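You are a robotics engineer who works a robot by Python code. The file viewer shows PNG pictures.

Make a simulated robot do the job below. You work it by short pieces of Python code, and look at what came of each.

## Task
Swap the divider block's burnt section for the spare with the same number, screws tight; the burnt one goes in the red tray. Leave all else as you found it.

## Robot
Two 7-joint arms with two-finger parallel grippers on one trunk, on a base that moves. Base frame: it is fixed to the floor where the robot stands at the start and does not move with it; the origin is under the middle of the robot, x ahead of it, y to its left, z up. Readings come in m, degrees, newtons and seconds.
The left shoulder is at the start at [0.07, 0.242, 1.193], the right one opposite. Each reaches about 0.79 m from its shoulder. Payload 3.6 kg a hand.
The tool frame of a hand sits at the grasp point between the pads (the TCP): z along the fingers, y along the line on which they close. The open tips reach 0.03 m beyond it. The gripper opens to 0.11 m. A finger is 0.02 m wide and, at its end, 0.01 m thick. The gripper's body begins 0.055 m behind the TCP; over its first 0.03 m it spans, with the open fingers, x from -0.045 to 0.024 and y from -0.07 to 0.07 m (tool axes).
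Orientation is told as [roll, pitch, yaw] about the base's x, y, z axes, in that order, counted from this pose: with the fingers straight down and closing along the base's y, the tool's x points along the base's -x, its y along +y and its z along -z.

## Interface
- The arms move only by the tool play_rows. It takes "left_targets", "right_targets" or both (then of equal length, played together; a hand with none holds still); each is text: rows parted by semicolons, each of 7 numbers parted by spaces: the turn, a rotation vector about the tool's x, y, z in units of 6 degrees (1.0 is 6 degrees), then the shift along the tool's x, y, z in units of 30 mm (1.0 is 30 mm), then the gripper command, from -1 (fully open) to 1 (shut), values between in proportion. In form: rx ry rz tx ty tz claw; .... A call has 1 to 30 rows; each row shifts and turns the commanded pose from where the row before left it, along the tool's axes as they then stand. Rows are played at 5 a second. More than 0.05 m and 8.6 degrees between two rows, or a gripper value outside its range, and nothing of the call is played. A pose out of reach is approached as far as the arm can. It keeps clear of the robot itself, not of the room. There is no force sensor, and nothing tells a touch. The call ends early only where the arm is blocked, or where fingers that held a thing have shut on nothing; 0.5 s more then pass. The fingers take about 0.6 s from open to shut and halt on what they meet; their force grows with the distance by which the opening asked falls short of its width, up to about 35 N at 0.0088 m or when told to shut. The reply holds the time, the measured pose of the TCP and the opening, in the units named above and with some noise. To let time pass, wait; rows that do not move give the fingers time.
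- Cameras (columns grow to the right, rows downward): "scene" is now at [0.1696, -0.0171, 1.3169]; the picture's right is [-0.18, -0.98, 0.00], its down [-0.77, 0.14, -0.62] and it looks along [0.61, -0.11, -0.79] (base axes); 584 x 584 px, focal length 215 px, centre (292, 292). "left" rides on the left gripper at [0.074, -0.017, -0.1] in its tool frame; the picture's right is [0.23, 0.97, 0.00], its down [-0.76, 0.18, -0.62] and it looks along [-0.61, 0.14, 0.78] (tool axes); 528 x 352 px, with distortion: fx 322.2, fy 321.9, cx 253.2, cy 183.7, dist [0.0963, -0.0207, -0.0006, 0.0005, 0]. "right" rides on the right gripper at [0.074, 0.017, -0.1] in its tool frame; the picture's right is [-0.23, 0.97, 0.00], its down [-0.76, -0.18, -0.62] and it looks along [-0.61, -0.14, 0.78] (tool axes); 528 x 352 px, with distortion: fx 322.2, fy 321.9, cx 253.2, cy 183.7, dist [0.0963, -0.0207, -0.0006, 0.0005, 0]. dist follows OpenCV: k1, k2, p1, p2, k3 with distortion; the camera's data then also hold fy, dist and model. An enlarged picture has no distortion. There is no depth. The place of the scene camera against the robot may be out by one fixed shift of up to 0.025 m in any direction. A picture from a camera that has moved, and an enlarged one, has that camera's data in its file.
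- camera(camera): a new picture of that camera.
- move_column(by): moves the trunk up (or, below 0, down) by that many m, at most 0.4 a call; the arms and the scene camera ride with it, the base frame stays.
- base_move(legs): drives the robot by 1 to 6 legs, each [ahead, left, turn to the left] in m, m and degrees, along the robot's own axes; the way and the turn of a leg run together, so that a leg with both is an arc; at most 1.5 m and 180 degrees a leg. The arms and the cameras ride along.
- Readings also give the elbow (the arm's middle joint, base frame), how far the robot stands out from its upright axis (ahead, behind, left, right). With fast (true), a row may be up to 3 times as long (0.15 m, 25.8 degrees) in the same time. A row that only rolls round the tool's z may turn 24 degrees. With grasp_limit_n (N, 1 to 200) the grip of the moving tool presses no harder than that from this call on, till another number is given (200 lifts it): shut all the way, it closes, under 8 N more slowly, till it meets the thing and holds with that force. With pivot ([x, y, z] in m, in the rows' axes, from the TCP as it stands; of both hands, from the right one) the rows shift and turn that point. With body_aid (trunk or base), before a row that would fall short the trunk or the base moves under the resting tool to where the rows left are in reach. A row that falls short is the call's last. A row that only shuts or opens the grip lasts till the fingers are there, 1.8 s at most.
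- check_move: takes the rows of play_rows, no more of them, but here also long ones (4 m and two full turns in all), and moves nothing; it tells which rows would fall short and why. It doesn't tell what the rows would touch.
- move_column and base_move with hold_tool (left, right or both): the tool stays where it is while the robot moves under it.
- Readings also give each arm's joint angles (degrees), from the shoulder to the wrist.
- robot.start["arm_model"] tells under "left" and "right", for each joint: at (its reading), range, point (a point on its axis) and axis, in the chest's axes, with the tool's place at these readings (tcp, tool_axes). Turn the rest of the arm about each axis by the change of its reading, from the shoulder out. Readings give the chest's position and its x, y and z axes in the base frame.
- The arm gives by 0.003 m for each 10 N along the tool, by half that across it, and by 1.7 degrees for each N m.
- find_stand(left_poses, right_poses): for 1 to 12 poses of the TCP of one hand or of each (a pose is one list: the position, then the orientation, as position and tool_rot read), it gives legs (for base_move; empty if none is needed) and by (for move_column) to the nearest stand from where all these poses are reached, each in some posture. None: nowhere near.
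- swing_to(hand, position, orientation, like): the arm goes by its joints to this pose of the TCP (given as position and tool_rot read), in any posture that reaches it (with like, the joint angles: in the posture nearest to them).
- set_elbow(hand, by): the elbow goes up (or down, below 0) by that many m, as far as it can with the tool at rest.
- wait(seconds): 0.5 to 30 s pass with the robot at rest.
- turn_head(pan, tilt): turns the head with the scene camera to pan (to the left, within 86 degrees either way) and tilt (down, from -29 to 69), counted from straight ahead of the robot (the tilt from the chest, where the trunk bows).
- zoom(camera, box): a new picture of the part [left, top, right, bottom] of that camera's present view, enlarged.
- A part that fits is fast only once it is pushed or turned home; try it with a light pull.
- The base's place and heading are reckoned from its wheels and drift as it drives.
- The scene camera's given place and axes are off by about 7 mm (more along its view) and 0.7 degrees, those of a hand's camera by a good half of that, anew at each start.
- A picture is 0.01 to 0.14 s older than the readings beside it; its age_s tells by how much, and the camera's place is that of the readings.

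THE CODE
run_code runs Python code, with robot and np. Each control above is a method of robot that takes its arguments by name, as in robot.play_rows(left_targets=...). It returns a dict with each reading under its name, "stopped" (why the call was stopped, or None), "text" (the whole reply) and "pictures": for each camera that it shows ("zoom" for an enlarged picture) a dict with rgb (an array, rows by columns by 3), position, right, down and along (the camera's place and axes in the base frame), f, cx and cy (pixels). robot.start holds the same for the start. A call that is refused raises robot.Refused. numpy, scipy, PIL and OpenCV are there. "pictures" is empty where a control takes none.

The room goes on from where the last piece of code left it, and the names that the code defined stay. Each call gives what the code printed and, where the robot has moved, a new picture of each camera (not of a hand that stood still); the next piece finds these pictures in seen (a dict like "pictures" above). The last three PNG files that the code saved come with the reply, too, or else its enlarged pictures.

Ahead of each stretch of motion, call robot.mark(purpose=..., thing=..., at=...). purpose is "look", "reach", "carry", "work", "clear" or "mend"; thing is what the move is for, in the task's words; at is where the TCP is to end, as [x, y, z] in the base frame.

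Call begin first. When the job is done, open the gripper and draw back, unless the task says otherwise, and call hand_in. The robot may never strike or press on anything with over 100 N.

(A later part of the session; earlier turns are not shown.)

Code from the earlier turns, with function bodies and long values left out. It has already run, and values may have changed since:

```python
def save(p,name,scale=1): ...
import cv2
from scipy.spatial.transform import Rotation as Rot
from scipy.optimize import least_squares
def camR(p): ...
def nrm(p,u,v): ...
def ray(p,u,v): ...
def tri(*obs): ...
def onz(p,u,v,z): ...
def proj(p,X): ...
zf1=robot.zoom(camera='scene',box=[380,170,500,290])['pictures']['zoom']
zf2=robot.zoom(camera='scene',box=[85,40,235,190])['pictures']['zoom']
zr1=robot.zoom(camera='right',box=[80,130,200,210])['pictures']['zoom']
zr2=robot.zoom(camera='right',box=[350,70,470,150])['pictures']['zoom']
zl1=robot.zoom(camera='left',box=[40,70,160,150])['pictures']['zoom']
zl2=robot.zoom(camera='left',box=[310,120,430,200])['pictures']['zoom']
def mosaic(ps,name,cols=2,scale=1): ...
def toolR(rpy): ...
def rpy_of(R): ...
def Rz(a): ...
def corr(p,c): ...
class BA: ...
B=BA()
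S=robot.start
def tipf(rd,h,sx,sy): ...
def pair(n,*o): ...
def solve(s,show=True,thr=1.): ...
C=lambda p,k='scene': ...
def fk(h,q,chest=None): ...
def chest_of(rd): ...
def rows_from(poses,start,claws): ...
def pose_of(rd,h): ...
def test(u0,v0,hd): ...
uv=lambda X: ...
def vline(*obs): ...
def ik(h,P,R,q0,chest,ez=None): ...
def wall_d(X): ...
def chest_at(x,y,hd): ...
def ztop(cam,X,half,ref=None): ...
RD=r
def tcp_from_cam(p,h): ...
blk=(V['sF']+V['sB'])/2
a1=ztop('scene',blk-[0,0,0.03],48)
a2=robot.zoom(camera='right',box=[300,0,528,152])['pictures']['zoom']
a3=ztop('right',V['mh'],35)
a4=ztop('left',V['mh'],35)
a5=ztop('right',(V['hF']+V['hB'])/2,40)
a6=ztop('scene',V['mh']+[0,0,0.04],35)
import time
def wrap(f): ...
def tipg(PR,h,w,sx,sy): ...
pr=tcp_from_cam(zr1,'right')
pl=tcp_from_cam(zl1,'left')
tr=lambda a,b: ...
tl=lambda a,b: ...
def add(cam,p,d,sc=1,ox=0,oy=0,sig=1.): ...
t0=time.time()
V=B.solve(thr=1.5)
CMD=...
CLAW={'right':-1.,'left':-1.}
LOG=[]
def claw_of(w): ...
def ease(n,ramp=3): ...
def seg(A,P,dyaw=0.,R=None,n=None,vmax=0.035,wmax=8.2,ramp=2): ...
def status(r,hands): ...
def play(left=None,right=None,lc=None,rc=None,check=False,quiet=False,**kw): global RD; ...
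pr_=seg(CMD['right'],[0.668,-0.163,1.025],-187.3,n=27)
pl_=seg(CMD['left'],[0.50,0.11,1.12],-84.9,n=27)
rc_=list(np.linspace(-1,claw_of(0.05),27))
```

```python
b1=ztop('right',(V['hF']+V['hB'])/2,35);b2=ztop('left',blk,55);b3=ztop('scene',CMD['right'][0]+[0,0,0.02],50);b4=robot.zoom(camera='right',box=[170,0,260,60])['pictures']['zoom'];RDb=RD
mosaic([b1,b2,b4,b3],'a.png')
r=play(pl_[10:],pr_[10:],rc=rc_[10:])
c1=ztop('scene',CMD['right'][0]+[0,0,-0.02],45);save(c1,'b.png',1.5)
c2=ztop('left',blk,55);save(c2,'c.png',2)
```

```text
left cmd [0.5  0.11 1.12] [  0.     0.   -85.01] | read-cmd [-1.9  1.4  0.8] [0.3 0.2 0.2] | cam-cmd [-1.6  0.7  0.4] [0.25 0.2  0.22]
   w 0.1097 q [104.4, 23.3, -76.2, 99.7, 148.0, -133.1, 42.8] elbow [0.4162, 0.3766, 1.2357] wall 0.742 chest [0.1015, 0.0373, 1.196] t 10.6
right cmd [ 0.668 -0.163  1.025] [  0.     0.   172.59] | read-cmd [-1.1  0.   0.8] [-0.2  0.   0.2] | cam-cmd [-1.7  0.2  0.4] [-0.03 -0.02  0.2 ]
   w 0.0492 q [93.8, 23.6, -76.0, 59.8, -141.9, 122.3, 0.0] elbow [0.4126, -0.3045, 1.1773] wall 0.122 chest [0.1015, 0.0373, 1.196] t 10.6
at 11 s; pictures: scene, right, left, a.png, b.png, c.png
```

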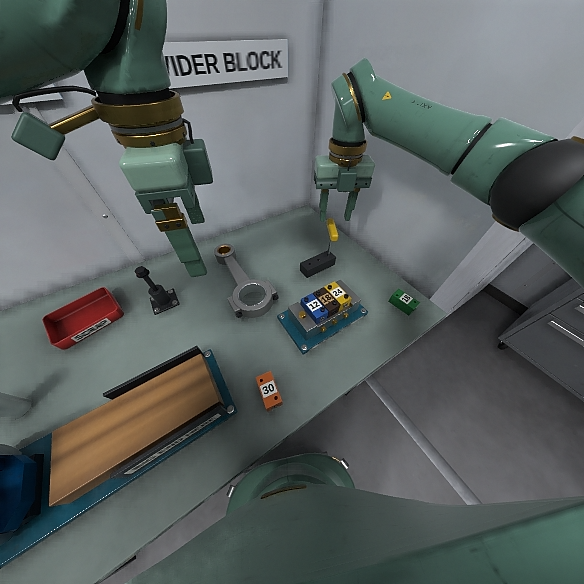

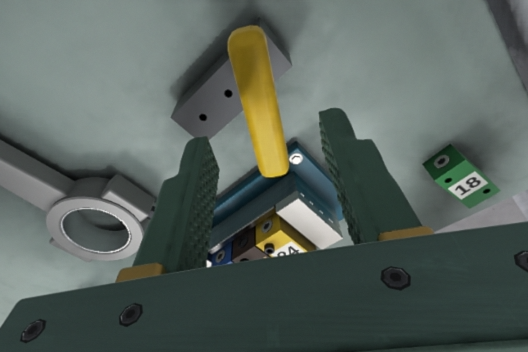

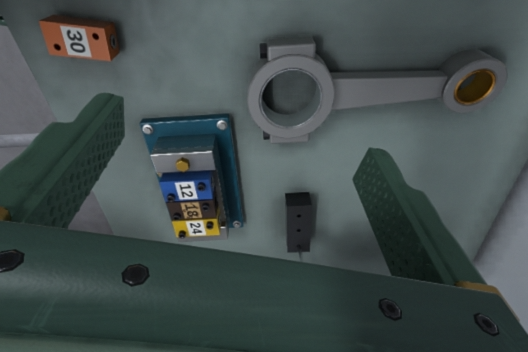

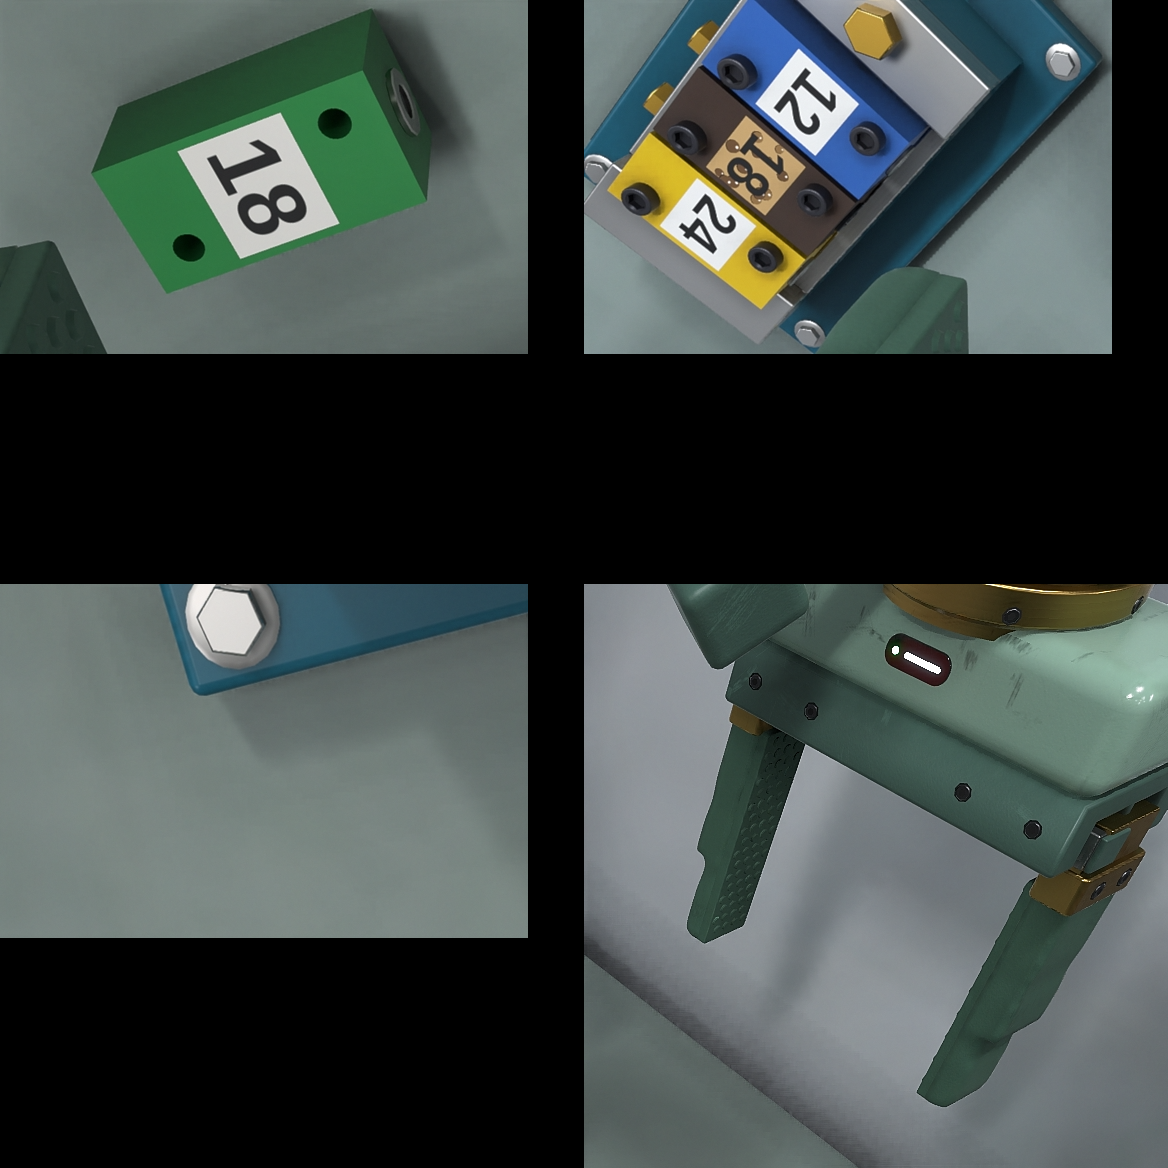

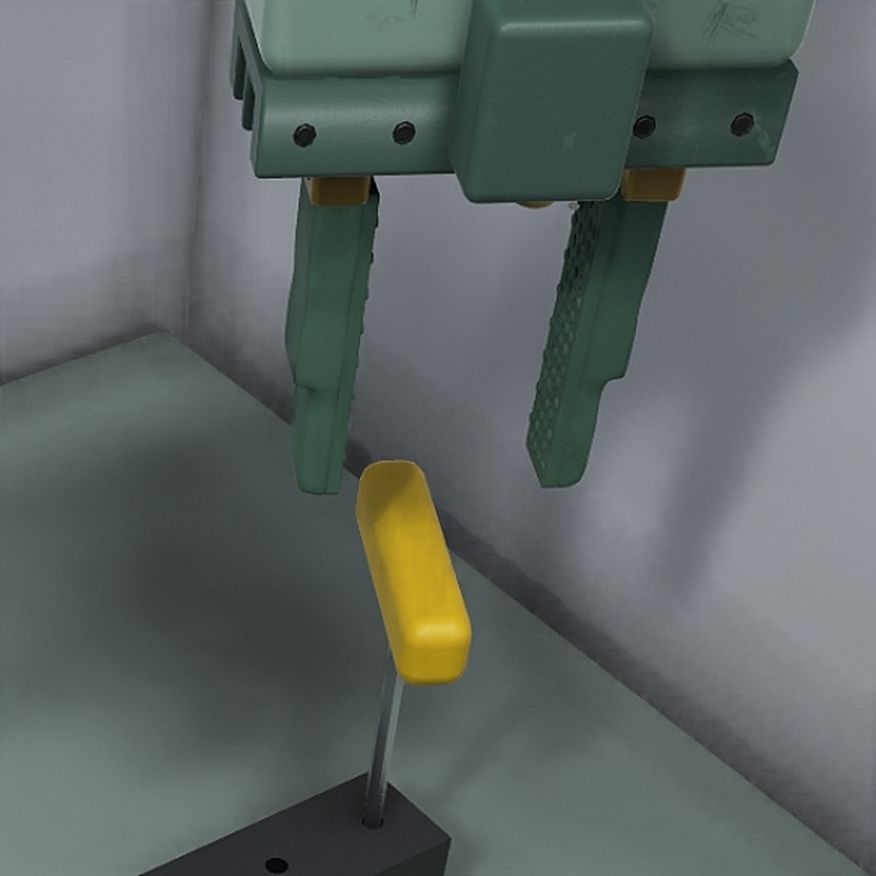

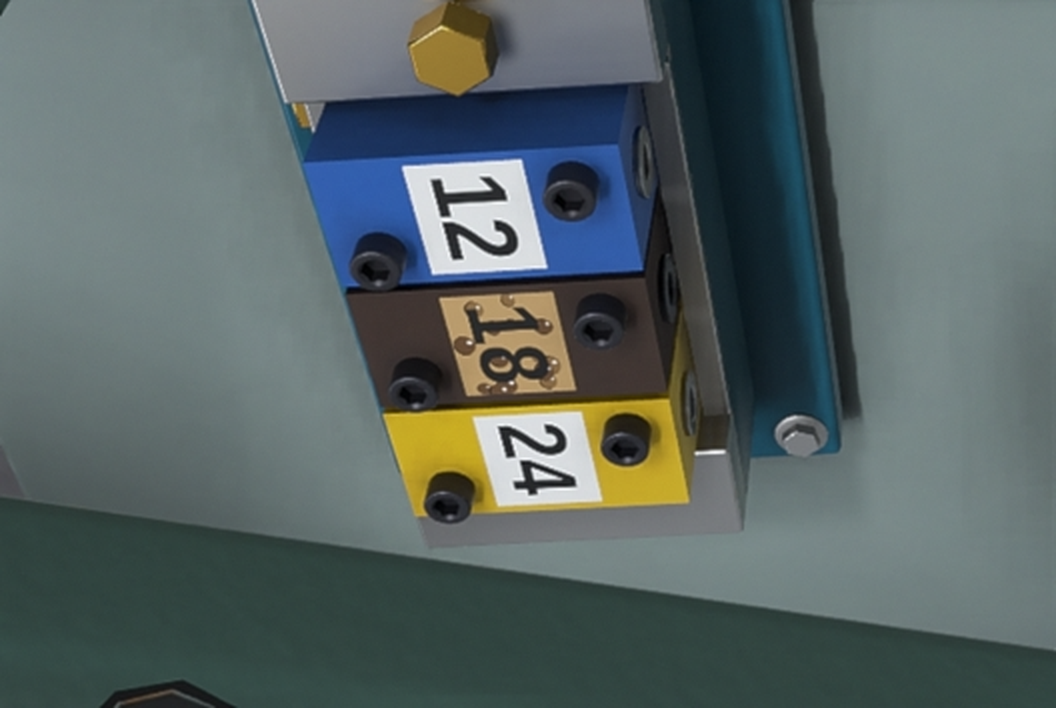

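```python
print(seen['scene']['position'],seen['scene']['along'],seen['scene']['right'])
RDc=RD
c3=robot.zoom(camera='right',box=[120,10,390,190])['pictures']['zoom'];save(c3,'a.png',2)
c4=ztop('right',(V['hF']+V['hB'])/2,40);c5=ztop('right',V['yB'],35);c6=ztop('left',V['mh'],40);c7=robot.zoom(camera='left',box=[130,90,250,170])['pictures']['zoom']
mosaic([c4,c5,c6,c7],'b.png')
c8=robot.zoom(camera='right',box=[0,250,153,352])['pictures']['zoom'];c9=robot.zoom(camera='right',box=[375,220,528,322])['pictures']['zoom']
c10=ztop('scene',(V['hF']+V['hB'])/2,25)
mosaic([c8,c9,c10],'c.png')
```

```text
[0.2189 0.0213 1.3163] [ 0.6072 -0.1103 -0.7868] [-0.1786 -0.9839  0.0001]
at 11 s; pictures: a.png, b.png, c.png
```

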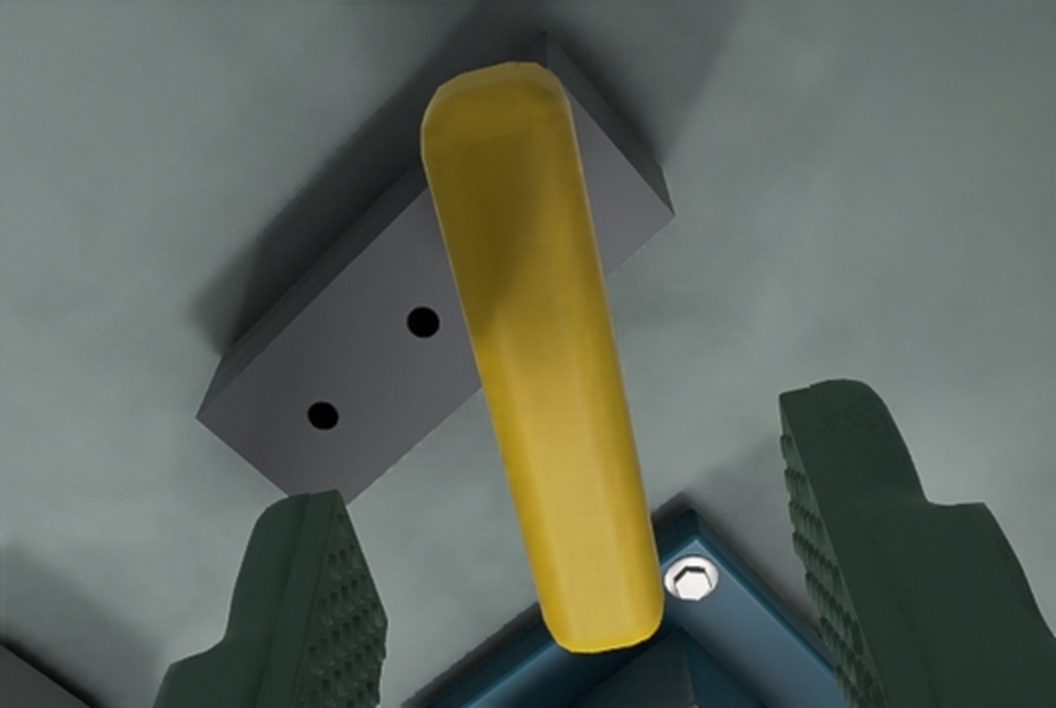

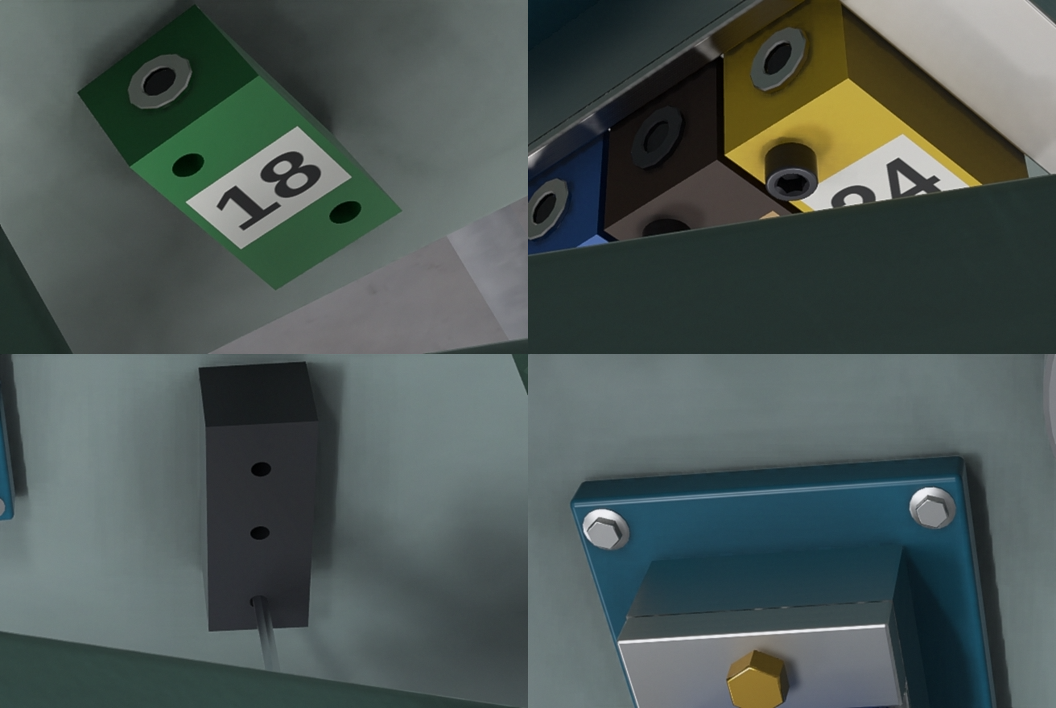

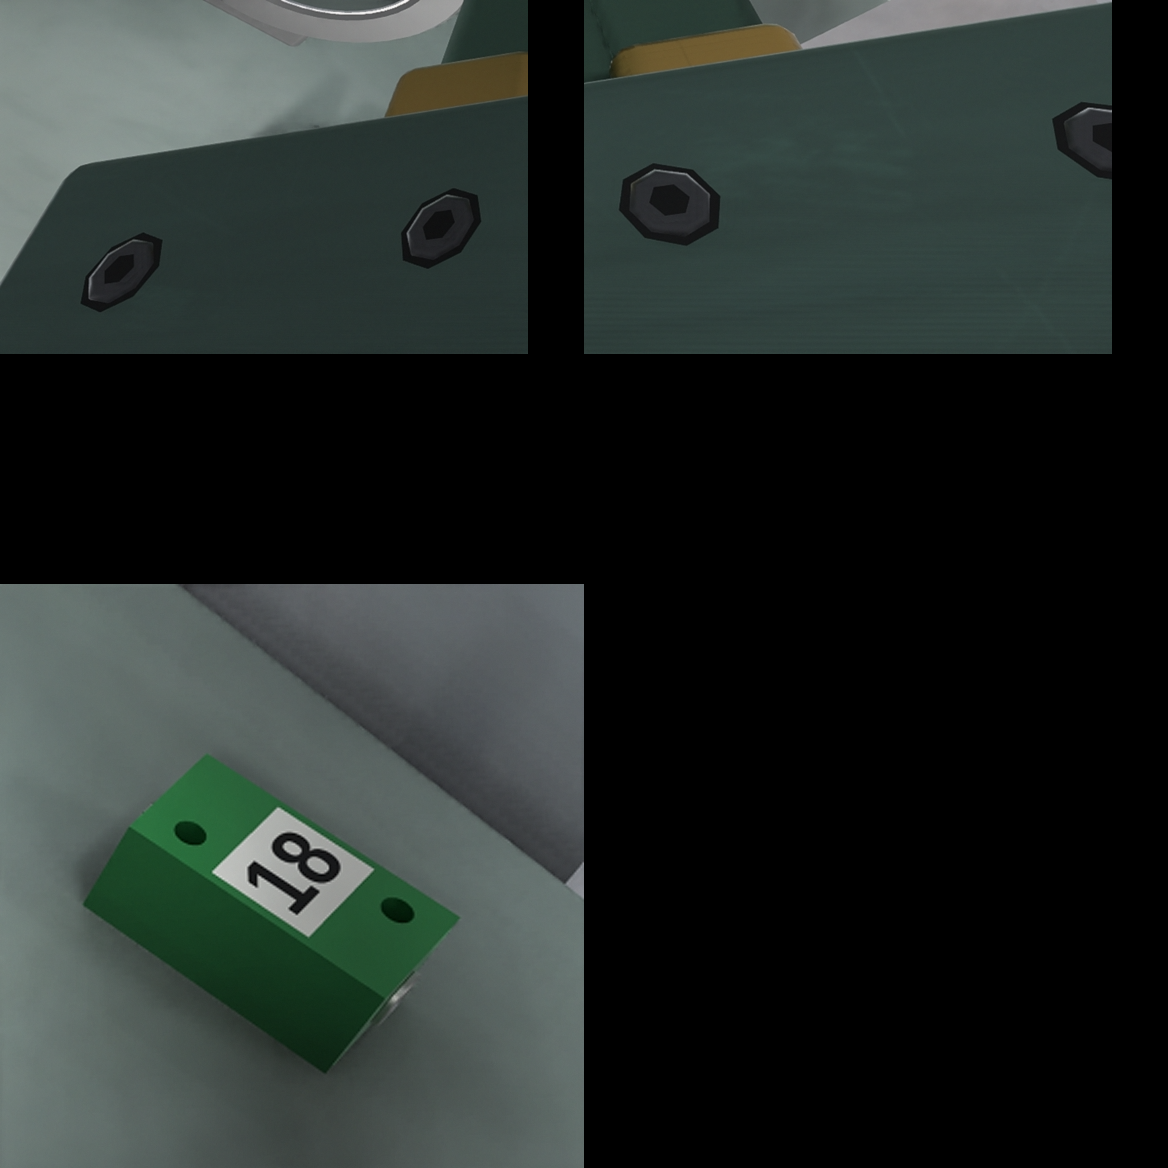

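```python
def box_of(p,ref_f=215.2,c=292):
    k=p['f']/ref_f;x0=c-p['cx']/k;y0=c-p['cy']/k;return [int(round(x0)),int(round(y0)),int(round(x0+584/k)),int(round(y0+584/k))]
def scene_shift():
    n=robot.zoom(camera='scene',box=box_of(a1))['pictures']['zoom']
    g=lambda p:cv2.cvtColor(p['rgb'],cv2.COLOR_RGB2GRAY).astype(np.float32)[300:584,0:330]
    wm=np.eye(2,3,dtype=np.float32);cv2.findTransformECC(g(a1),g(n),wm,cv2.MOTION_TRANSLATION,(3,100,1e-6),None,3);return wm[:,2]
print('scene shift px',scene_shift())
def MOUNT(h):
    s=1 if h=='right' else -1
    M=np.array([[-0.2271*s,0.9739,0],[-0.7613,-0.1777*s,-0.6235],[-0.6072,-0.1417*s,0.7818]]).T
    Uu,_,Vt=np.linalg.svd(M);return np.array([0.074,0.017*s,-0.1]),Uu@Vt
MT={h:MOUNT(h) for h in ('left','right')}
rv=lambda r:cv2.Rodrigues(np.asarray(r,float))[0]
class BA2(BA):
    def __init__(s): super().__init__();s.stops={}
    def stop(s,h,p):
        P,R=tcp_from_cam(p,h)
        for k,(hh,P2,R2) in s.stops.items():
            if hh==h and np.linalg.norm(P-P2)<0.0003 and np.abs(R-R2).max()<0.001: return k
        k='%s%d'%(h[0].upper(),len(s.stops));s.stops[k]=(h,P,R);s.var(k,np.zeros(6),[.001]*3+[.002]*3);return k
    def hand(s,V,k):
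        h,P,R=s.stops[k];return P+V[k][:3],rv(V[k][3:])@R
    def camf(s,V,key):
        if key in ('S0','S1'):
            p=S['pictures']['scene'] if key=='S0' else SC1
            R=camR(p);return p['position']+R@V['scene'][:3]+V[key],R@rv(V['scene'][3:])
        P,R=s.hand(V,key);h=s.stops[key][0];t,M=MT[h]
        return P+R@(t+M@V[h][:3]),R@M@rv(V[h][3:])
    def see(s,cam,p,u,v,f,sig=1.,tag=''):
        key=('S0' if p['position'][0]<0.19 else 'S1') if cam=='scene' else s.stop(cam,p)
        super().see(key,p,u,v,f,sig,tag)
    def res(s,x):
        V=s.unpack(x);r=[];cache={}
        for key,p,uv_,f,sig,tag in s.obs:
            if key not in cache: cache[key]=s.camf(V,key)
            o,R=cache[key];c=(f(V)-o)@R
            r.append((np.array([p['f']*c[0]/c[2]+p['cx'],p['f']*c[1]/c[2]+p['cy']])-uv_)/sig)
        for n,(m,sg) in s.pr.items(): r.append((V[n]-m)/sg)
        for e in s.extra: r.append(np.atleast_1d(e(V)))
        return np.concatenate(r)
SC1={k:v for k,v in a1.items() if k!='rgb'}
Bo=B;B=BA2();B.v={k:v.copy() for k,v in Bo.v.items() if not k.startswith('off')};B.pr={k:v for k,v in Bo.pr.items() if not k.startswith('off')};B.extra=list(Bo.extra)
B.var('S0',[0,0,0],0.0005);B.var('S1',[0,0,0],0.0005)
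for c,p,u,f,s_,t in Bo.obs:
    if not t.startswith('tip'): B.see(c,p,u[0],u[1],f,s_,t)
def onhand(h,p,g):
    k=B.stop(h,p)
    def f(V):
        P,R=B.hand(V,k);return P+R@g(V)
    return f
tipl=lambda w,sx,sy:(lambda V:np.array([sx*V['tip'][0],sy*(w/2+V['tip'][2]),V['tip'][1]]))
B.var('gs',[0.022,0.025,0.045,-0.065],0.02)
gsl=lambda sx,j:(lambda V:np.array([sx*V['gs'][0],np.sign(j)*V['gs'][abs(j)],V['gs'][3]]))
tr=lambda a,b:onhand('right',zr1,tipl(0.11,a,b));tl=lambda a,b:onhand('left',zl1,tipl(0.11,a,b))
B.see('right',zr1,277,85,tr(1,-1),3,'tip');B.see('right',zr1,352,226,tr(-1,-1),3,'tip')
B.see('right',zr2,727-528,108,tr(1,1),3,'tip');B.see('right',zr2,722-528,290,tr(-1,1),6,'tip')
B.see('left',zl1,361,472-354,tl(1,-1),3,'tip');B.see('left',zl1,364,645-354,tl(-1,-1),6,'tip')
B.see('left',zl2,793-528,475-354,tl(1,1),3,'tip');B.see('left',zl2,719-528,616-354,tl(-1,1),3,'tip')
B.see('scene',zf1,544/1.5,624/1.5,tr(-1,-1),2,'tipR');B.see('scene',zf1,597/1.5,681/1.5,tr(1,-1),2,'tipR')
B.see('scene',zf1,145/1.5,744/1.5,tr(1,1),2,'tipR')
B.see('scene',zf2,187/1.5,687/1.5,tl(-1,1),2,'tipL');B.see('scene',zf2,156/1.5,725/1.5,tl(1,1),2,'tipL');B.see('scene',zf2,767/1.5,685/1.5,tl(1,-1),2,'tipL')
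for j,(u,v) in {2:(458,404),1:(569,391),-1:(829,361)}.items(): B.see('scene',zf1,u/1.5,v/1.5,onhand('right',zr1,gsl(1,j)),1,'gs')
for j,(u,v) in {2:(755,681),1:(811,711),-1:(963,792),-2:(1033,830)}.items(): B.see('scene',b3,u-584,v-584,onhand('right',b1,gsl(1,j)),1,'gs')
for j,(u,v) in {-2:(304,134),-1:(403,132),1:(644,127),2:(742,124)}.items(): B.see('scene',c1,u/1.5,v/1.5,onhand('right',c3,gsl(-1,j)),1,'gs')
B.see('right',c8,119,268,onhand('right',c3,gsl(1,-2)),2,'gs');B.see('right',c8,439,224,onhand('right',c3,gsl(1,-1)),2,'gs');B.see('right',c9,670-584,200,onhand('right',c3,gsl(1,1)),2,'gs')
for (a,b),(u,v) in {(1,1):(704,943),(-1,1):(745,925),(1,-1):(917,1092)}.items(): B.see('scene',b3,u-584,v-584,onhand('right',b1,tipl(0.0889,a,b)),1.5,'tip')
for (a,b),(u,v) in {(-1,-1):(339,494),(-1,1):(541,487)}.items(): B.see('scene',c1,u/1.5,v/1.5,onhand('right',c3,tipl(0.0492,a,b)),1.5,'tip')
for (a,b),(u,v) in {(1,-1):(339,490),(1,1):(779,394)}.items(): B.see('right',c3,u/2,v/2,onhand('right',c3,tipl(0.0492,a,b)),1.5,'tip')
add('right',b1,dict(hF=(189,247),hB=(334.5,124),g0=(92,172),g1=(167,294),g2=(427,200),g3=(362,70),g4=(119,106),g5=(373,9),lg0=(280,113),lg1=(339,224),lg2=(240,259),lg3=(178,151)))
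add('right',b4,dict(bFR=(229,624)),1,0,584,2)
add('left',b2,dict(uF=(733,74),uB=(866,140),sF=(682,139),sB=(813,202),yF=(637,200),yB=(763,260),bBL=(1062,62),bBR=(809,334),lu0=(859,104),lu1=(816,155),lu2=(756,103),lu3=(799,49),ly0=(756,226),ly1=(720,271),ly2=(662,223),ly3=(697,177)),1,584)
add('left',c2,dict(uF=(376,269),uB=(569,198),sF=(412,391),sB=(598,327),yF=(447,505),yB=(625,446),bBR=(801,441),lu0=(523,159),lu1=(547,268),lu2=(431,275),lu3=(402,166),ly0=(582,411),ly1=(602,501),ly2=(498,506),ly3=(473,417)),2)
add('left',c6,dict(lh=(261,469),mh=(260,533),rFL=(206,427),rBL=(317,421),rFLb=(199,368),rFR=(209,631),rBR=(308,626)),1,0,354)
add('left',c7,dict(bBL=(931,511),bFL=(604,533)),1,528,354);add('scene',a1,dict(bFL=(257,818)),1.5)
add('right',c3,dict(mh=(423,322),lh=(323,416),rBL=(196,417),rFR=(675,214),bBR=(692,583)),2)
add('right',c4,dict(hB=(188,165),hF=(345,212),g0=(276,290),g1=(402,210),g2=(258,76),g3=(131,166),g5=(78,94),lg0=(186,202),lg1=(299,126),lg2=(351,177),lg3=(240,249)))
add('right',c5,dict(yB=(792,184),ly1=(903,134)),1,528)
add('scene',c10,dict(hB=(190.5,833),hF=(397.5,910),g0=(383,997),g1=(460,918),g2=(207,754),g3=(130,826),g4=(325,1074),g5=(84,905),lg0=(212,872),lg1=(278,807),lg2=(374,870),lg3=(309,937)),1,0,584,1.5)
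B.extra.append(lambda V:np.array([V[n][2]-V['lg0'][2] for n in ('lg1','lg2','lg3')]+[V['bFL'][2]-V['bBL'][2]])/0.0001)
t0=time.time();V=B.solve(thr=1.5);print(time.time()-t0)
for n in V: print(n,V[n],B.sd[n])
for k in B.stops:
    P,R=B.hand(V,k);print(k,P,rpy_of(R))
```

```text
scene shift px [ 0.8633 -0.4858]
cost 139.4230238904269 dof 466
S1 sF [1.5 0.5]
S1 bFR [ 1.2 -1.1]
S1 ly1 [-2.2 -0.7]
S1 ly3 [1.5 0.1]
R2 yB [-1.9  2. ]
R2 rFR [0.2 1.5]
L3 rFRb [-1.3  0.7]
R4 bFR [ 1.7 -2.6]
L6 sF [ 1.5 -0. ]
L6 yB [ 0.2 -1.7]
L6 ly1 [-1.5 -0.6]
1.6607811450958252
scene [-0.003   0.0058  0.0235  0.0082  0.003   0.0005] [0.0008 0.0014 0.0017 0.0013 0.0013 0.0012]
left [ 0.0021 -0.0009 -0.0029  0.0061 -0.002   0.0043] [0.0003 0.0012 0.0016 0.0018 0.0017 0.0015]
right [-0.0052 -0.001  -0.0009  0.0085 -0.0032  0.0051] [0.0001 0.0012 0.0015 0.0013 0.0012 0.0012]
tip [0.0097 0.0292 0.0007] [0.0001 0.002  0.0002]
sF [ 0.4733 -0.1149  0.9282] [0.0005 0.0005 0.0021]
sB [ 0.5042 -0.0871  0.9282] [0.0005 0.0005 0.0021]
bFR [ 0.4787 -0.1983  0.8679] [0.0005 0.0005 0.0021]
bBL [ 0.4984 -0.0041  0.8679] [0.0005 0.0005 0.0021]
bBR [ 0.5639 -0.1631  0.8678] [0.0006 0.0005 0.0021]
yB [ 0.516  -0.1164  0.9283] [0.0005 0.0005 0.0021]
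hF [ 0.4722 -0.3218  0.879 ] [0.0006 0.0007 0.0021]
hB [ 0.4983 -0.2897  0.879 ] [0.0005 0.0006 0.0021]
g0 [ 0.4529 -0.3078  0.879 ] [0.0006 0.0007 0.0021]
g1 [ 0.4683 -0.3335  0.879 ] [0.0006 0.0007 0.0021]
g2 [ 0.5177 -0.3035  0.879 ] [0.0006 0.0007 0.0021]
g3 [ 0.5022 -0.2781  0.879 ] [0.0005 0.0006 0.0021]
g4 [ 0.4529 -0.3078  0.8511] [0.0006 0.0007 0.0021]
g5 [ 0.5022 -0.2781  0.8512] [0.0005 0.0006 0.0021]
kh [ 0.6659 -0.1638  0.8807] [0.0006 0.0006 0.0021]
mh [ 0.6526 -0.1314  0.8807] [0.0006 0.0005 0.0021]
rFL [ 0.6171 -0.0918  0.8807] [0.0006 0.0005 0.0021]
rFR [ 0.6549 -0.1844  0.8806] [0.0006 0.0006 0.0021]
rFLb [ 0.617  -0.0918  0.8511] [0.0006 0.0005 0.0021]
rFRb [ 0.6547 -0.1842  0.8511] [0.0007 0.0006 0.0021]
se [0.7352 0.1267 0.8867] [0.004  0.0014 0.0042]
be [0.5587 0.0582 0.8854] [0.0018 0.0009 0.0033]
p1 [0.5726 0.2898 0.8631] [0.0024 0.0023 0.0038]
p2 [0.5893 0.2512 0.8618] [0.0025 0.002  0.0039]
p3 [0.628  0.2674 0.8618] [0.003  0.0023 0.0041]
drift [0.001  0.0003 0.0003] [0.0006 0.0008 0.0011]
yF [ 0.4855 -0.1444  0.9282] [0.0005 0.0005 0.0021]
uF [ 0.4614 -0.0854  0.9282] [0.0005 0.0005 0.0021]
uB [ 0.492  -0.0576  0.9282] [0.0005 0.0005 0.0021]
lh [ 0.6412 -0.1036  0.8807] [0.0006 0.0005 0.0021]
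lu0 [ 0.4821 -0.0556  0.9231] [0.0005 0.0005 0.0021]
lu1 [ 0.4917 -0.0794  0.9231] [0.0005 0.0005 0.0021]
lu2 [ 0.4713 -0.0879  0.9231] [0.0005 0.0005 0.0021]
lu3 [ 0.4617 -0.0638  0.9231] [0.0005 0.0005 0.0021]
ly0 [ 0.5064 -0.1147  0.9231] [0.0005 0.0005 0.0021]
ly1 [ 0.516  -0.1386  0.9231] [0.0005 0.0005 0.0021]
ly2 [ 0.4954 -0.1463  0.9231] [0.0005 0.0005 0.0021]
ly3 [ 0.4859 -0.1227  0.9231] [0.0005 0.0005 0.0021]
rBR [ 0.6881 -0.1707  0.8807] [0.0007 0.0006 0.0021]
rBL [ 0.6502 -0.0785  0.8807] [0.0006 0.0005 0.0021]
S0 [ 0.0001 -0.      0.0002] [0.0004 0.0004 0.0004]
S1 [-0.      0.     -0.0002] [0.0004 0.0004 0.0004]
R0 [ 0.0002  0.     -0.0002 -0.0005 -0.0001  0.0008] [0.0007 0.0007 0.0005 0.0015 0.0014 0.0015]
L1 [-0.0006 -0.0001 -0.0002 -0.0001  0.0003 -0.0005] [0.0007 0.0007 0.0006 0.0015 0.0016 0.0016]
R2 [ 0.0007 -0.0003  0.0002  0.0004 -0.0003  0.0003] [0.0005 0.0006 0.0005 0.0016 0.0014 0.0012]
L3 [-0.0009  0.0009 -0.0009  0.0009  0.0015  0.0005] [0.0008 0.0007 0.0009 0.0016 0.0017 0.0016]
gs [ 0.0236  0.0252  0.0459 -0.0647] [0.0002 0.0001 0.0002 0.0019]
R4 [-0.0002  0.0008 -0.0002  0.0008 -0.0004  0.    ] [0.0005 0.0006 0.0005 0.0014 0.0015 0.0015]
R5 [ 0.0002 -0.0009  0.0009 -0.0001 -0.0001 -0.0018] [0.0006 0.0005 0.0005 0.0014 0.0017 0.0013]
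lg0 [ 0.4879 -0.289   0.8793] [0.0006 0.0006 0.0021]
lg1 [ 0.5013 -0.3114  0.8793] [0.0006 0.0007 0.0021]
lg2 [ 0.4825 -0.3225  0.8793] [0.0006 0.0007 0.0021]
lg3 [ 0.4692 -0.3002  0.8793] [0.0006 0.0007 0.0021]
L6 [-0.0001 -0.0003  0.0001 -0.0016 -0.0011 -0.0003] [0.0007 0.0007 0.0008 0.0016 0.0017 0.0015]
L7 [ 0.0008 -0.      0.0006  0.0007  0.0003  0.0003] [0.0006 0.0007 0.0007 0.0017 0.0016 0.0014]
bFL [ 0.4137 -0.0389  0.8679] [0.0006 0.0005 0.0021]
R0 [ 0.3949 -0.2844  1.0757] [-0.0142  0.0102  0.0493]
L1 [0.4763 0.0761 1.2272] [ 0.0035 -0.0047 -0.006 ]
R2 [ 0.4429 -0.2467  1.0758] [-0.0182  0.054  -0.0569]
L3 [0.5253 0.1145 1.2273] [-0.0863  0.0684 -0.1291]
R4 [ 0.5235 -0.2174  1.0588] [ -0.2312  -0.1167 -67.3915]
R5 [ 0.6665 -0.1637  1.0262] [  0.0387   0.0275 172.6942]
L6 [0.5157 0.1136 1.1893] [ -0.017    0.0399 -30.5612]
L7 [0.4992 0.1107 1.121 ] [ -0.1885   0.309  -84.7726]
at 11 s; pictures: 094_zoom.png
```

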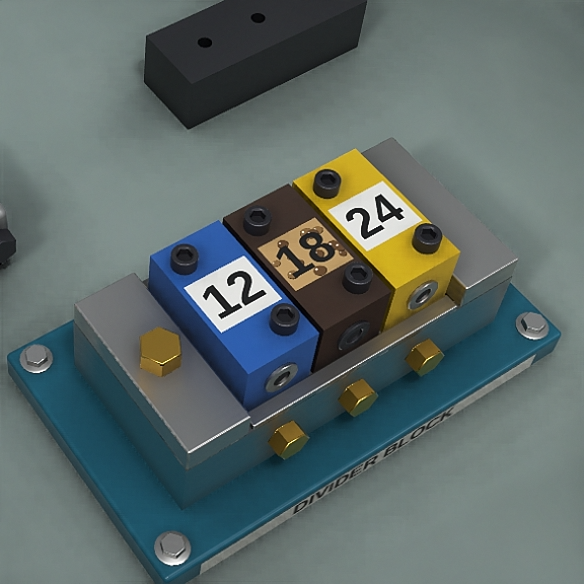

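```python
CAL={k:V[k].copy() for k in ('scene','left','right')}
def Cb(p,cam):
    key='S1' if cam=='scene' else B.stop(cam,p)
    o,R=B.camf(B.v,key);q=dict(p);q['position']=o;q['right'],q['down'],q['along']=R.T;return q
def projn(p,X):
    c=(np.atleast_2d(X)-p['position'])@camR(p);return np.c_[p['f']*c[:,0]/c[:,2]+p['cx'],p['f']*c[:,1]/c[:,2]+p['cy']]
def ymask(p,seed):
    a=p['rgb'].astype(float);m=((a[...,0]-a[...,2])>45).astype(np.uint8)
    n,l=cv2.connectedComponents(m);return l==l[int(seed[1]),int(seed[0])]
TH=np.radians(np.arange(0,360,5));DIRS=np.c_[np.cos(TH),np.sin(TH)]
def support(m):
    y,x=np.nonzero(m);return (np.c_[x+.5,y+.5]@DIRS.T).max(0)+0.2
sph=np.random.RandomState(0).randn(400,3);sph/=np.linalg.norm(sph,axis=1)[:,None]
sg=np.array([[a,b,c] for a in(-1,1) for b in(-1,1) for c in(-1,1)])
def hpts(x):
    R=Rot.from_euler('xyz',x[3:6],degrees=True).as_matrix();half=x[6:9]/1000;r=x[9]/1000
    return x[:3]/1000+((sg*(half-r))[:,None]+r*sph[None]).reshape(-1,3)@R.T
def fit_handle(views,x0,sig):
    sups=[support(ymask(p,projn(p,x0[:3]/1000)[0])) for p in views]
    f=lambda x:np.concatenate([(projn(p,hpts(x))@DIRS.T).max(0)-s for p,s in zip(views,sups)]+[(x-x0)/sig])
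    o=least_squares(f,x0);print('rms',np.sqrt(np.mean(o.fun**2)));return o.x
x0=np.array([666,-163.5,964,0,0,-7.4,40,9,9,4.])
H0=fit_handle([Cb(c3,'right'),Cb(c1,'scene')],x0,np.array([10,10,10,2,2,5,3,2,2,2]));print(H0)
H1=fit_handle([Cb(c3,'right'),Cb(c1,'scene')],x0,np.array([10,10,10,.01,.01,5,3,2,2,2]));print(H1)
print(B.hand(V,'R5')[0],V['kh'])
```

```text
rms 0.3924252345682687
[ 667.8848 -163.139   966.2112    0.1469    1.2799   -7.8309   40.1264    8.7806    9.543     5.8376]
rms 0.5211689739754665
[ 667.501  -163.06    966.5534    0.0001    0.0015   -8.0185   40.9268    8.9057    8.4778    6.1266]
[ 0.6665 -0.1637  1.0262] [ 0.6659 -0.1638  0.8807]
at 11 s; pictures: none, as the robot has not moved
```

```python
tilt=Rot.from_euler('xy',[-0.05,1.28],degrees=True).as_matrix()
Rk=tilt@toolR([0,0,-187.95])
r=play(right=seg(CMD['right'],[0.6693,-0.1624,0.969],0,Rk,vmax=0.018),rc=claw_of(0.04))
d1=robot.zoom(camera='right',box=[90,60,450,300])['pictures']['zoom'];save(d1,'a.png',2)
d2=ztop('scene',CMD['right'][0]+[0,0,-0.005],48);save(d2,'b.png',1.5)
```

```text
right cmd [ 0.6693 -0.1624  0.969 ] [  0.23  -1.26 172.05] | read-cmd [-1.9 -0.7  0.4] [0.2 0.2 0.3] | cam-cmd [-2.8 -0.8  0.7] [0.21 0.1  0.14]
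   w 0.0397 q [88.1, 22.3, -75.5, 57.1, -141.7, 116.6, 1.9] elbow [0.4147, -0.2965, 1.148] wall 0.126 chest [0.1014, 0.0372, 1.196] t 12.1
at 12 s; pictures: scene, right, a.png, b.png
```

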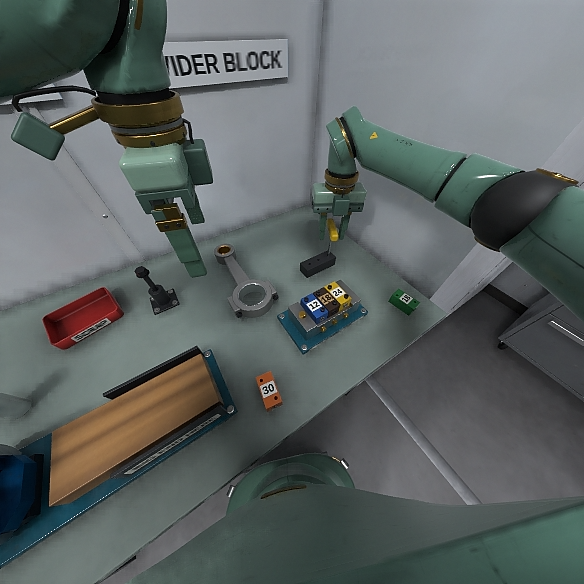

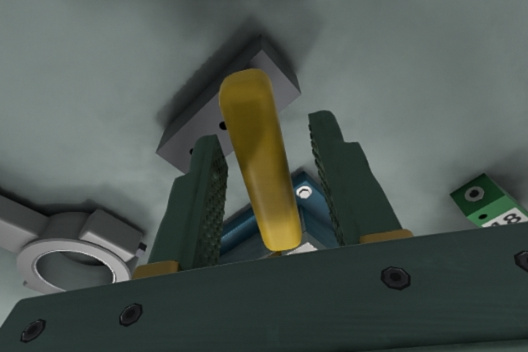

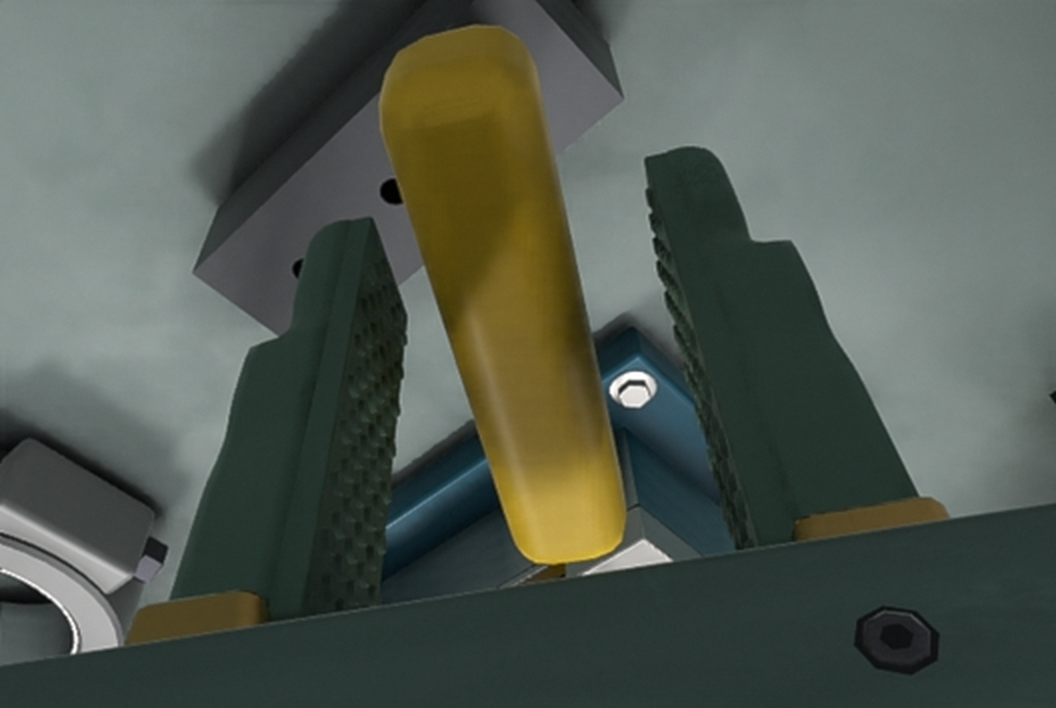

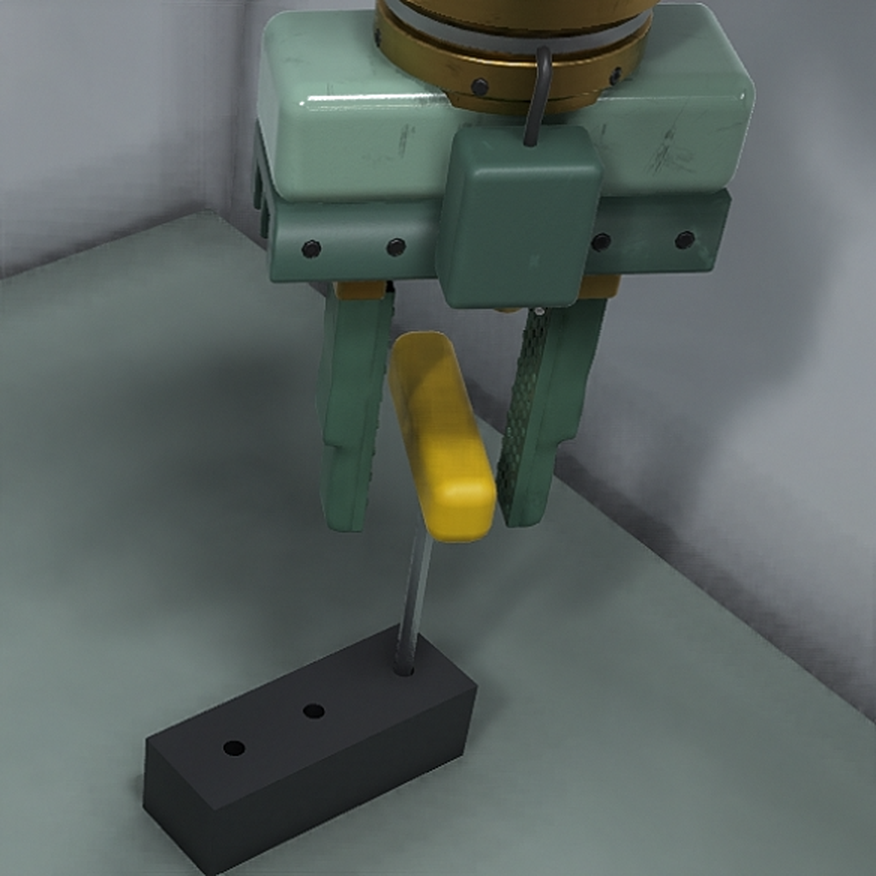

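```python
add('right',d1,dict(rBL=(192,272),rFR=(624,96),bBR=(634,393)),2)
for j,(u,v) in {-2:(311,248),-1:(396,246),1:(601,241),2:(685,239)}.items(): B.see('scene',d2,u/1.5-0.86,v/1.5+0.49,onhand('right',d1,gsl(-1,j)),1,'gs')
V=B.solve(thr=2.5);k=B.stop('right',d1);P,R=B.hand(V,k);print(k,P,rpy_of(R),V[k])
H2=fit_handle([Cb(c3,'right'),Cb(c1,'scene'),Cb(d1,'right')],H0,np.array([10,10,10,2,2,5,3,2,2,2]));print(H2)
H3=fit_handle([Cb(d1,'right')],H2,np.array([10,10,10,.01,2,5,.01,.01,.01,.01]));print(H3)
for H in (H2,H3):
    RH=Rot.from_euler('xyz',H[3:6],degrees=True).as_matrix();print(R.T@(H[:3]/1000-P)*1000,R.T@RH[:,0],R.T@RH[:,2])
```

```text
cost 141.88844526478098 dof 480
R2 yB [-2.  2.]
R8 [ 0.6673 -0.1632  0.9707] [  0.0646  -1.4126 172.1916] [ 0.0007 -0.      0.001  -0.0005  0.0005  0.0001]
rms 0.6133774911297266
[ 667.7031 -163.0413  966.1383    0.2524    1.6575   -7.8275   40.1037    8.8202   10.021     6.1876]
rms 0.5134220619867775
[ 667.4878 -162.8392  965.8976    0.2524    2.2076   -7.867    40.1037    8.8197   10.0209    6.188 ]
[ 0.52   -0.2673  4.5224] [1.     0.0003 0.0043] [ 0.0043  0.0055 -1.    ]
[ 0.2852 -0.4385  4.7688] [0.9999 0.001  0.0139] [ 0.0139  0.0056 -0.9999]
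at 12 s; pictures: none, as the robot has not moved
```

```python
P,R=CMD['right'];P=P+R@[0.0003,-0.0003,0]
r=play(right=[(P,R),(P,R)],rc=[claw_of(0.025),1.0])
KEYGRASP=CMD['right']
robot.mark(purpose='carry',thing='hex key',at=[0.504,-0.087,1.045])
r=play(right=seg(CMD['right'],P-R[:,2]*0.06,vmax=0.014))
e1=ztop('scene',CMD['right'][0]+[0,0,-0.05],48);save(e1,'a.png',1.5)
e2=robot.zoom(camera='right',box=[90,60,450,300])['pictures']['zoom'];save(e2,'b.png',2)
```

```text
right cmd [ 0.6696 -0.1621  0.969 ] [  0.23  -1.26 172.05] | read-cmd [-1.1 -0.1  0.2] [0.2 0.2 0.2] | cam-cmd [-1.8 -0.7  1.1] [0.17 0.12 0.26]
   w 0.0171 q [88.1, 22.1, -75.6, 56.6, -141.6, 116.5, 1.7] elbow [0.4122, -0.2951, 1.1488] wall 0.129 chest [0.1015, 0.0372, 1.196] t 13.1
right cmd [ 0.671  -0.1621  1.029 ] [  0.23  -1.26 172.05] | read-cmd [-1.1 -0.3  1.1] [0.3 0.2 0.2] | cam-cmd [-1.2  0.3  1.1] [0.11 0.16 0.15]
   w 0.0171 q [95.5, 21.8, -78.0, 55.6, -139.8, 122.6, -1.7] elbow [0.4183, -0.2929, 1.1855] wall 0.127 chest [0.1015, 0.0372, 1.196] t 15.0
at 15 s; pictures: scene, right, a.png, b.png
```

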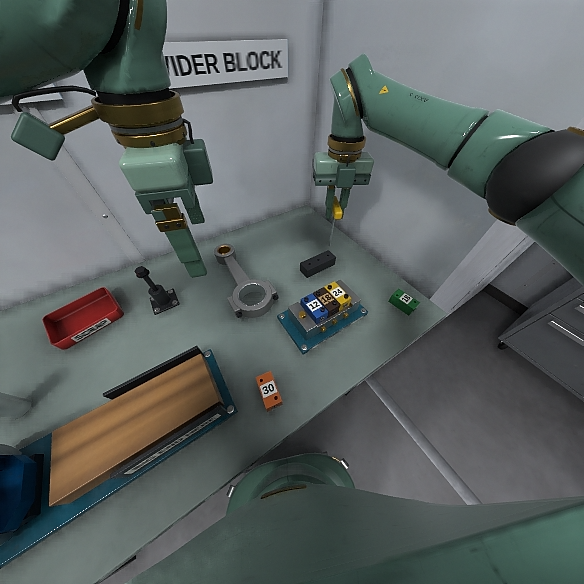

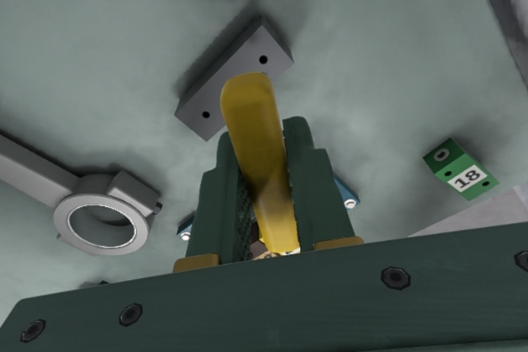

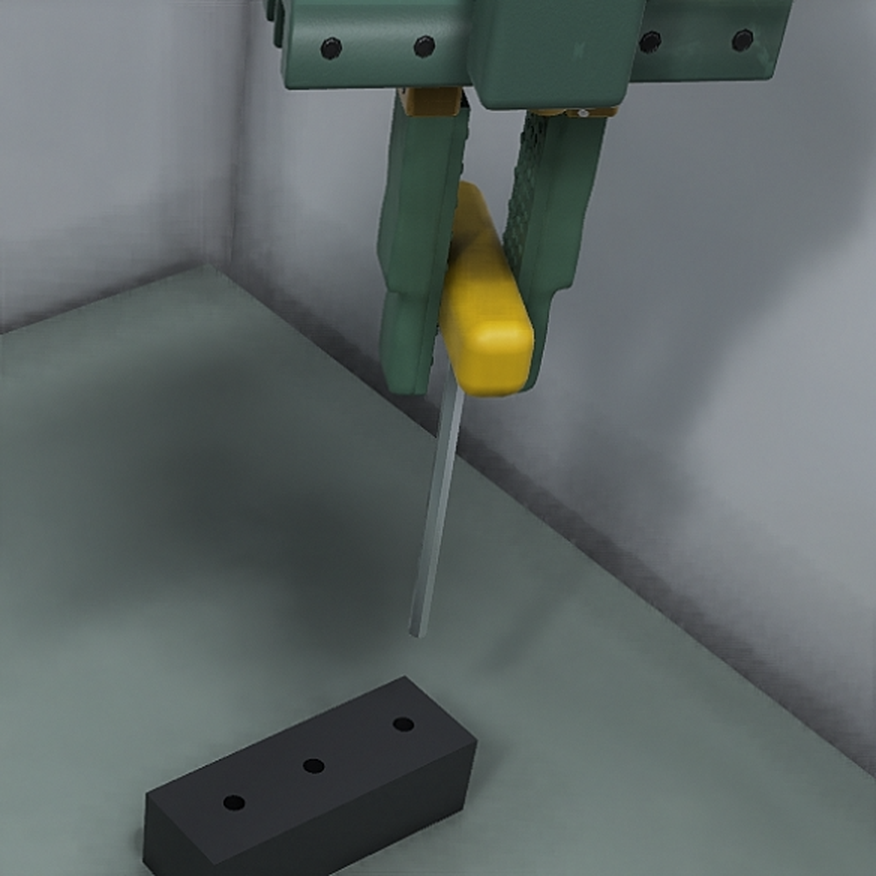

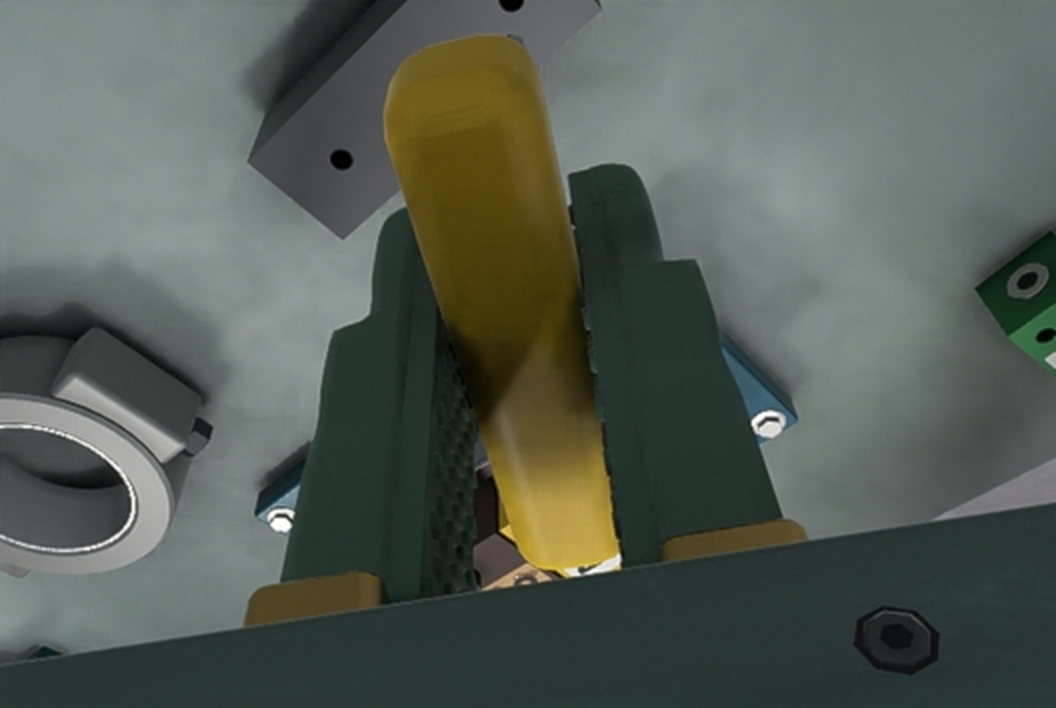

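```python
def gam(p,g=0.6):
    q=dict(p);q['rgb']=(255*(p['rgb']/255.)**g).astype(np.uint8);return q
def stretch(p,lo=1,hi=99):
    a=p['rgb'].astype(float);l,h=np.percentile(a,[lo,hi]);q=dict(p);q['rgb']=(255*np.clip((a-l)/(h-l),0,1)).astype(np.uint8);return q
add('right',e2,dict(rBL=(247,162),rFL=(343,240),lh=(341.5,160),bBR=(769,427),bBL=(281,523)),2)
for j,(u,v) in {-2:(331,48),-1:(424,46),1:(650,42),2:(743,40)}.items(): B.see('scene',e1,u/1.5-0.86,v/1.5+0.49,onhand('right',e2,gsl(-1,j)),1,'gs')
add('scene',e1,dict(kh=(403.5,724),mh=(314,765.5),lh=(234,803)),1.5,1.3,-0.7)
V=B.solve(thr=2.5);k=B.stop('right',e2);P,R=B.hand(V,k);print(k,P,rpy_of(R),V[k],V['kh'])
X,e=tri((Cb(e1,'scene'),418/1.5-.86,633/1.5+.49),(Cb(e2,'right'),514/2,43/2));print(X,e,R.T@(X-P))
e3=ztop('scene',X+[0,0,0.004],7);e4=ztop('right',X,12);e5=ztop('left',V['sB'],8);e6=ztop('left',V['sF'],8)
mosaic([stretch(e4),gam(e5),gam(e6),stretch(e3)],'a.png')
def rectify(p,X,half=0.008,n=400):
    g=np.linspace(-half,half,n);xx,yy=np.meshgrid(g,-g)
    q=projn(p,np.c_[X[0]+xx.ravel(),X[1]+yy.ravel(),np.full(n*n,X[2])])-0.5
    return {'rgb':cv2.remap(p['rgb'],q[:,0].reshape(n,n).astype(np.float32),q[:,1].reshape(n,n).astype(np.float32),cv2.INTER_CUBIC)}
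mosaic([gam(rectify(Cb(e5,'left'),V['sB'])),gam(rectify(Cb(e6,'left'),V['sF'])),gam(rectify(Cb(a2,'right'),V['sB'])),gam(rectify(Cb(a2,'right'),V['sF']))],'b.png')
```

```text
cost 8615.34959540674 dof 504
L1 bBR [-6.7 -6.5]
S1 yF [2.1 1.3]
S1 bBL [-1.7 -2.1]
S1 bFR [ 2.5 -2.2]
R2 yB [-2.4  2.3]
R2 bBR [-3.2 -3.8]
L6 bBR [-10.4  -1.7]
L7 bBR [-9.7  5.5]
L7 rFL [ 2.8 -1.8]
L7 rBL [ 2.6 -1.3]
R5 lh [-1.5 -3.5]
R5 rBL [-1.8 -2.7]
R5 bBR [7.7 8.9]
R8 rBL [-1.7 -3.2]
R8 bBR [6.7 7.5]
R9 rBL [13.3  9.6]
R9 rFL [11.1  9.1]
R9 lh [12.7 10.4]
R9 bBR [-60.2 -52. ]
R9 bBL [ 6.7 10.6]
S1 gs [-3.   3.6]
S1 gs [-4.5  5.1]
R9 [ 0.6742 -0.1625  1.027 ] [ -1.4809  -0.6402 172.774 ] [ 0.0044 -0.0007 -0.0031  0.0262 -0.0175  0.0095] [ 0.6637 -0.1642  0.8803]
[ 0.672  -0.1632  0.9103] [np.float64(3.3), np.float64(3.3)] [-0.0009  0.004   0.1167]
at 15 s; pictures: a.png, b.png
```

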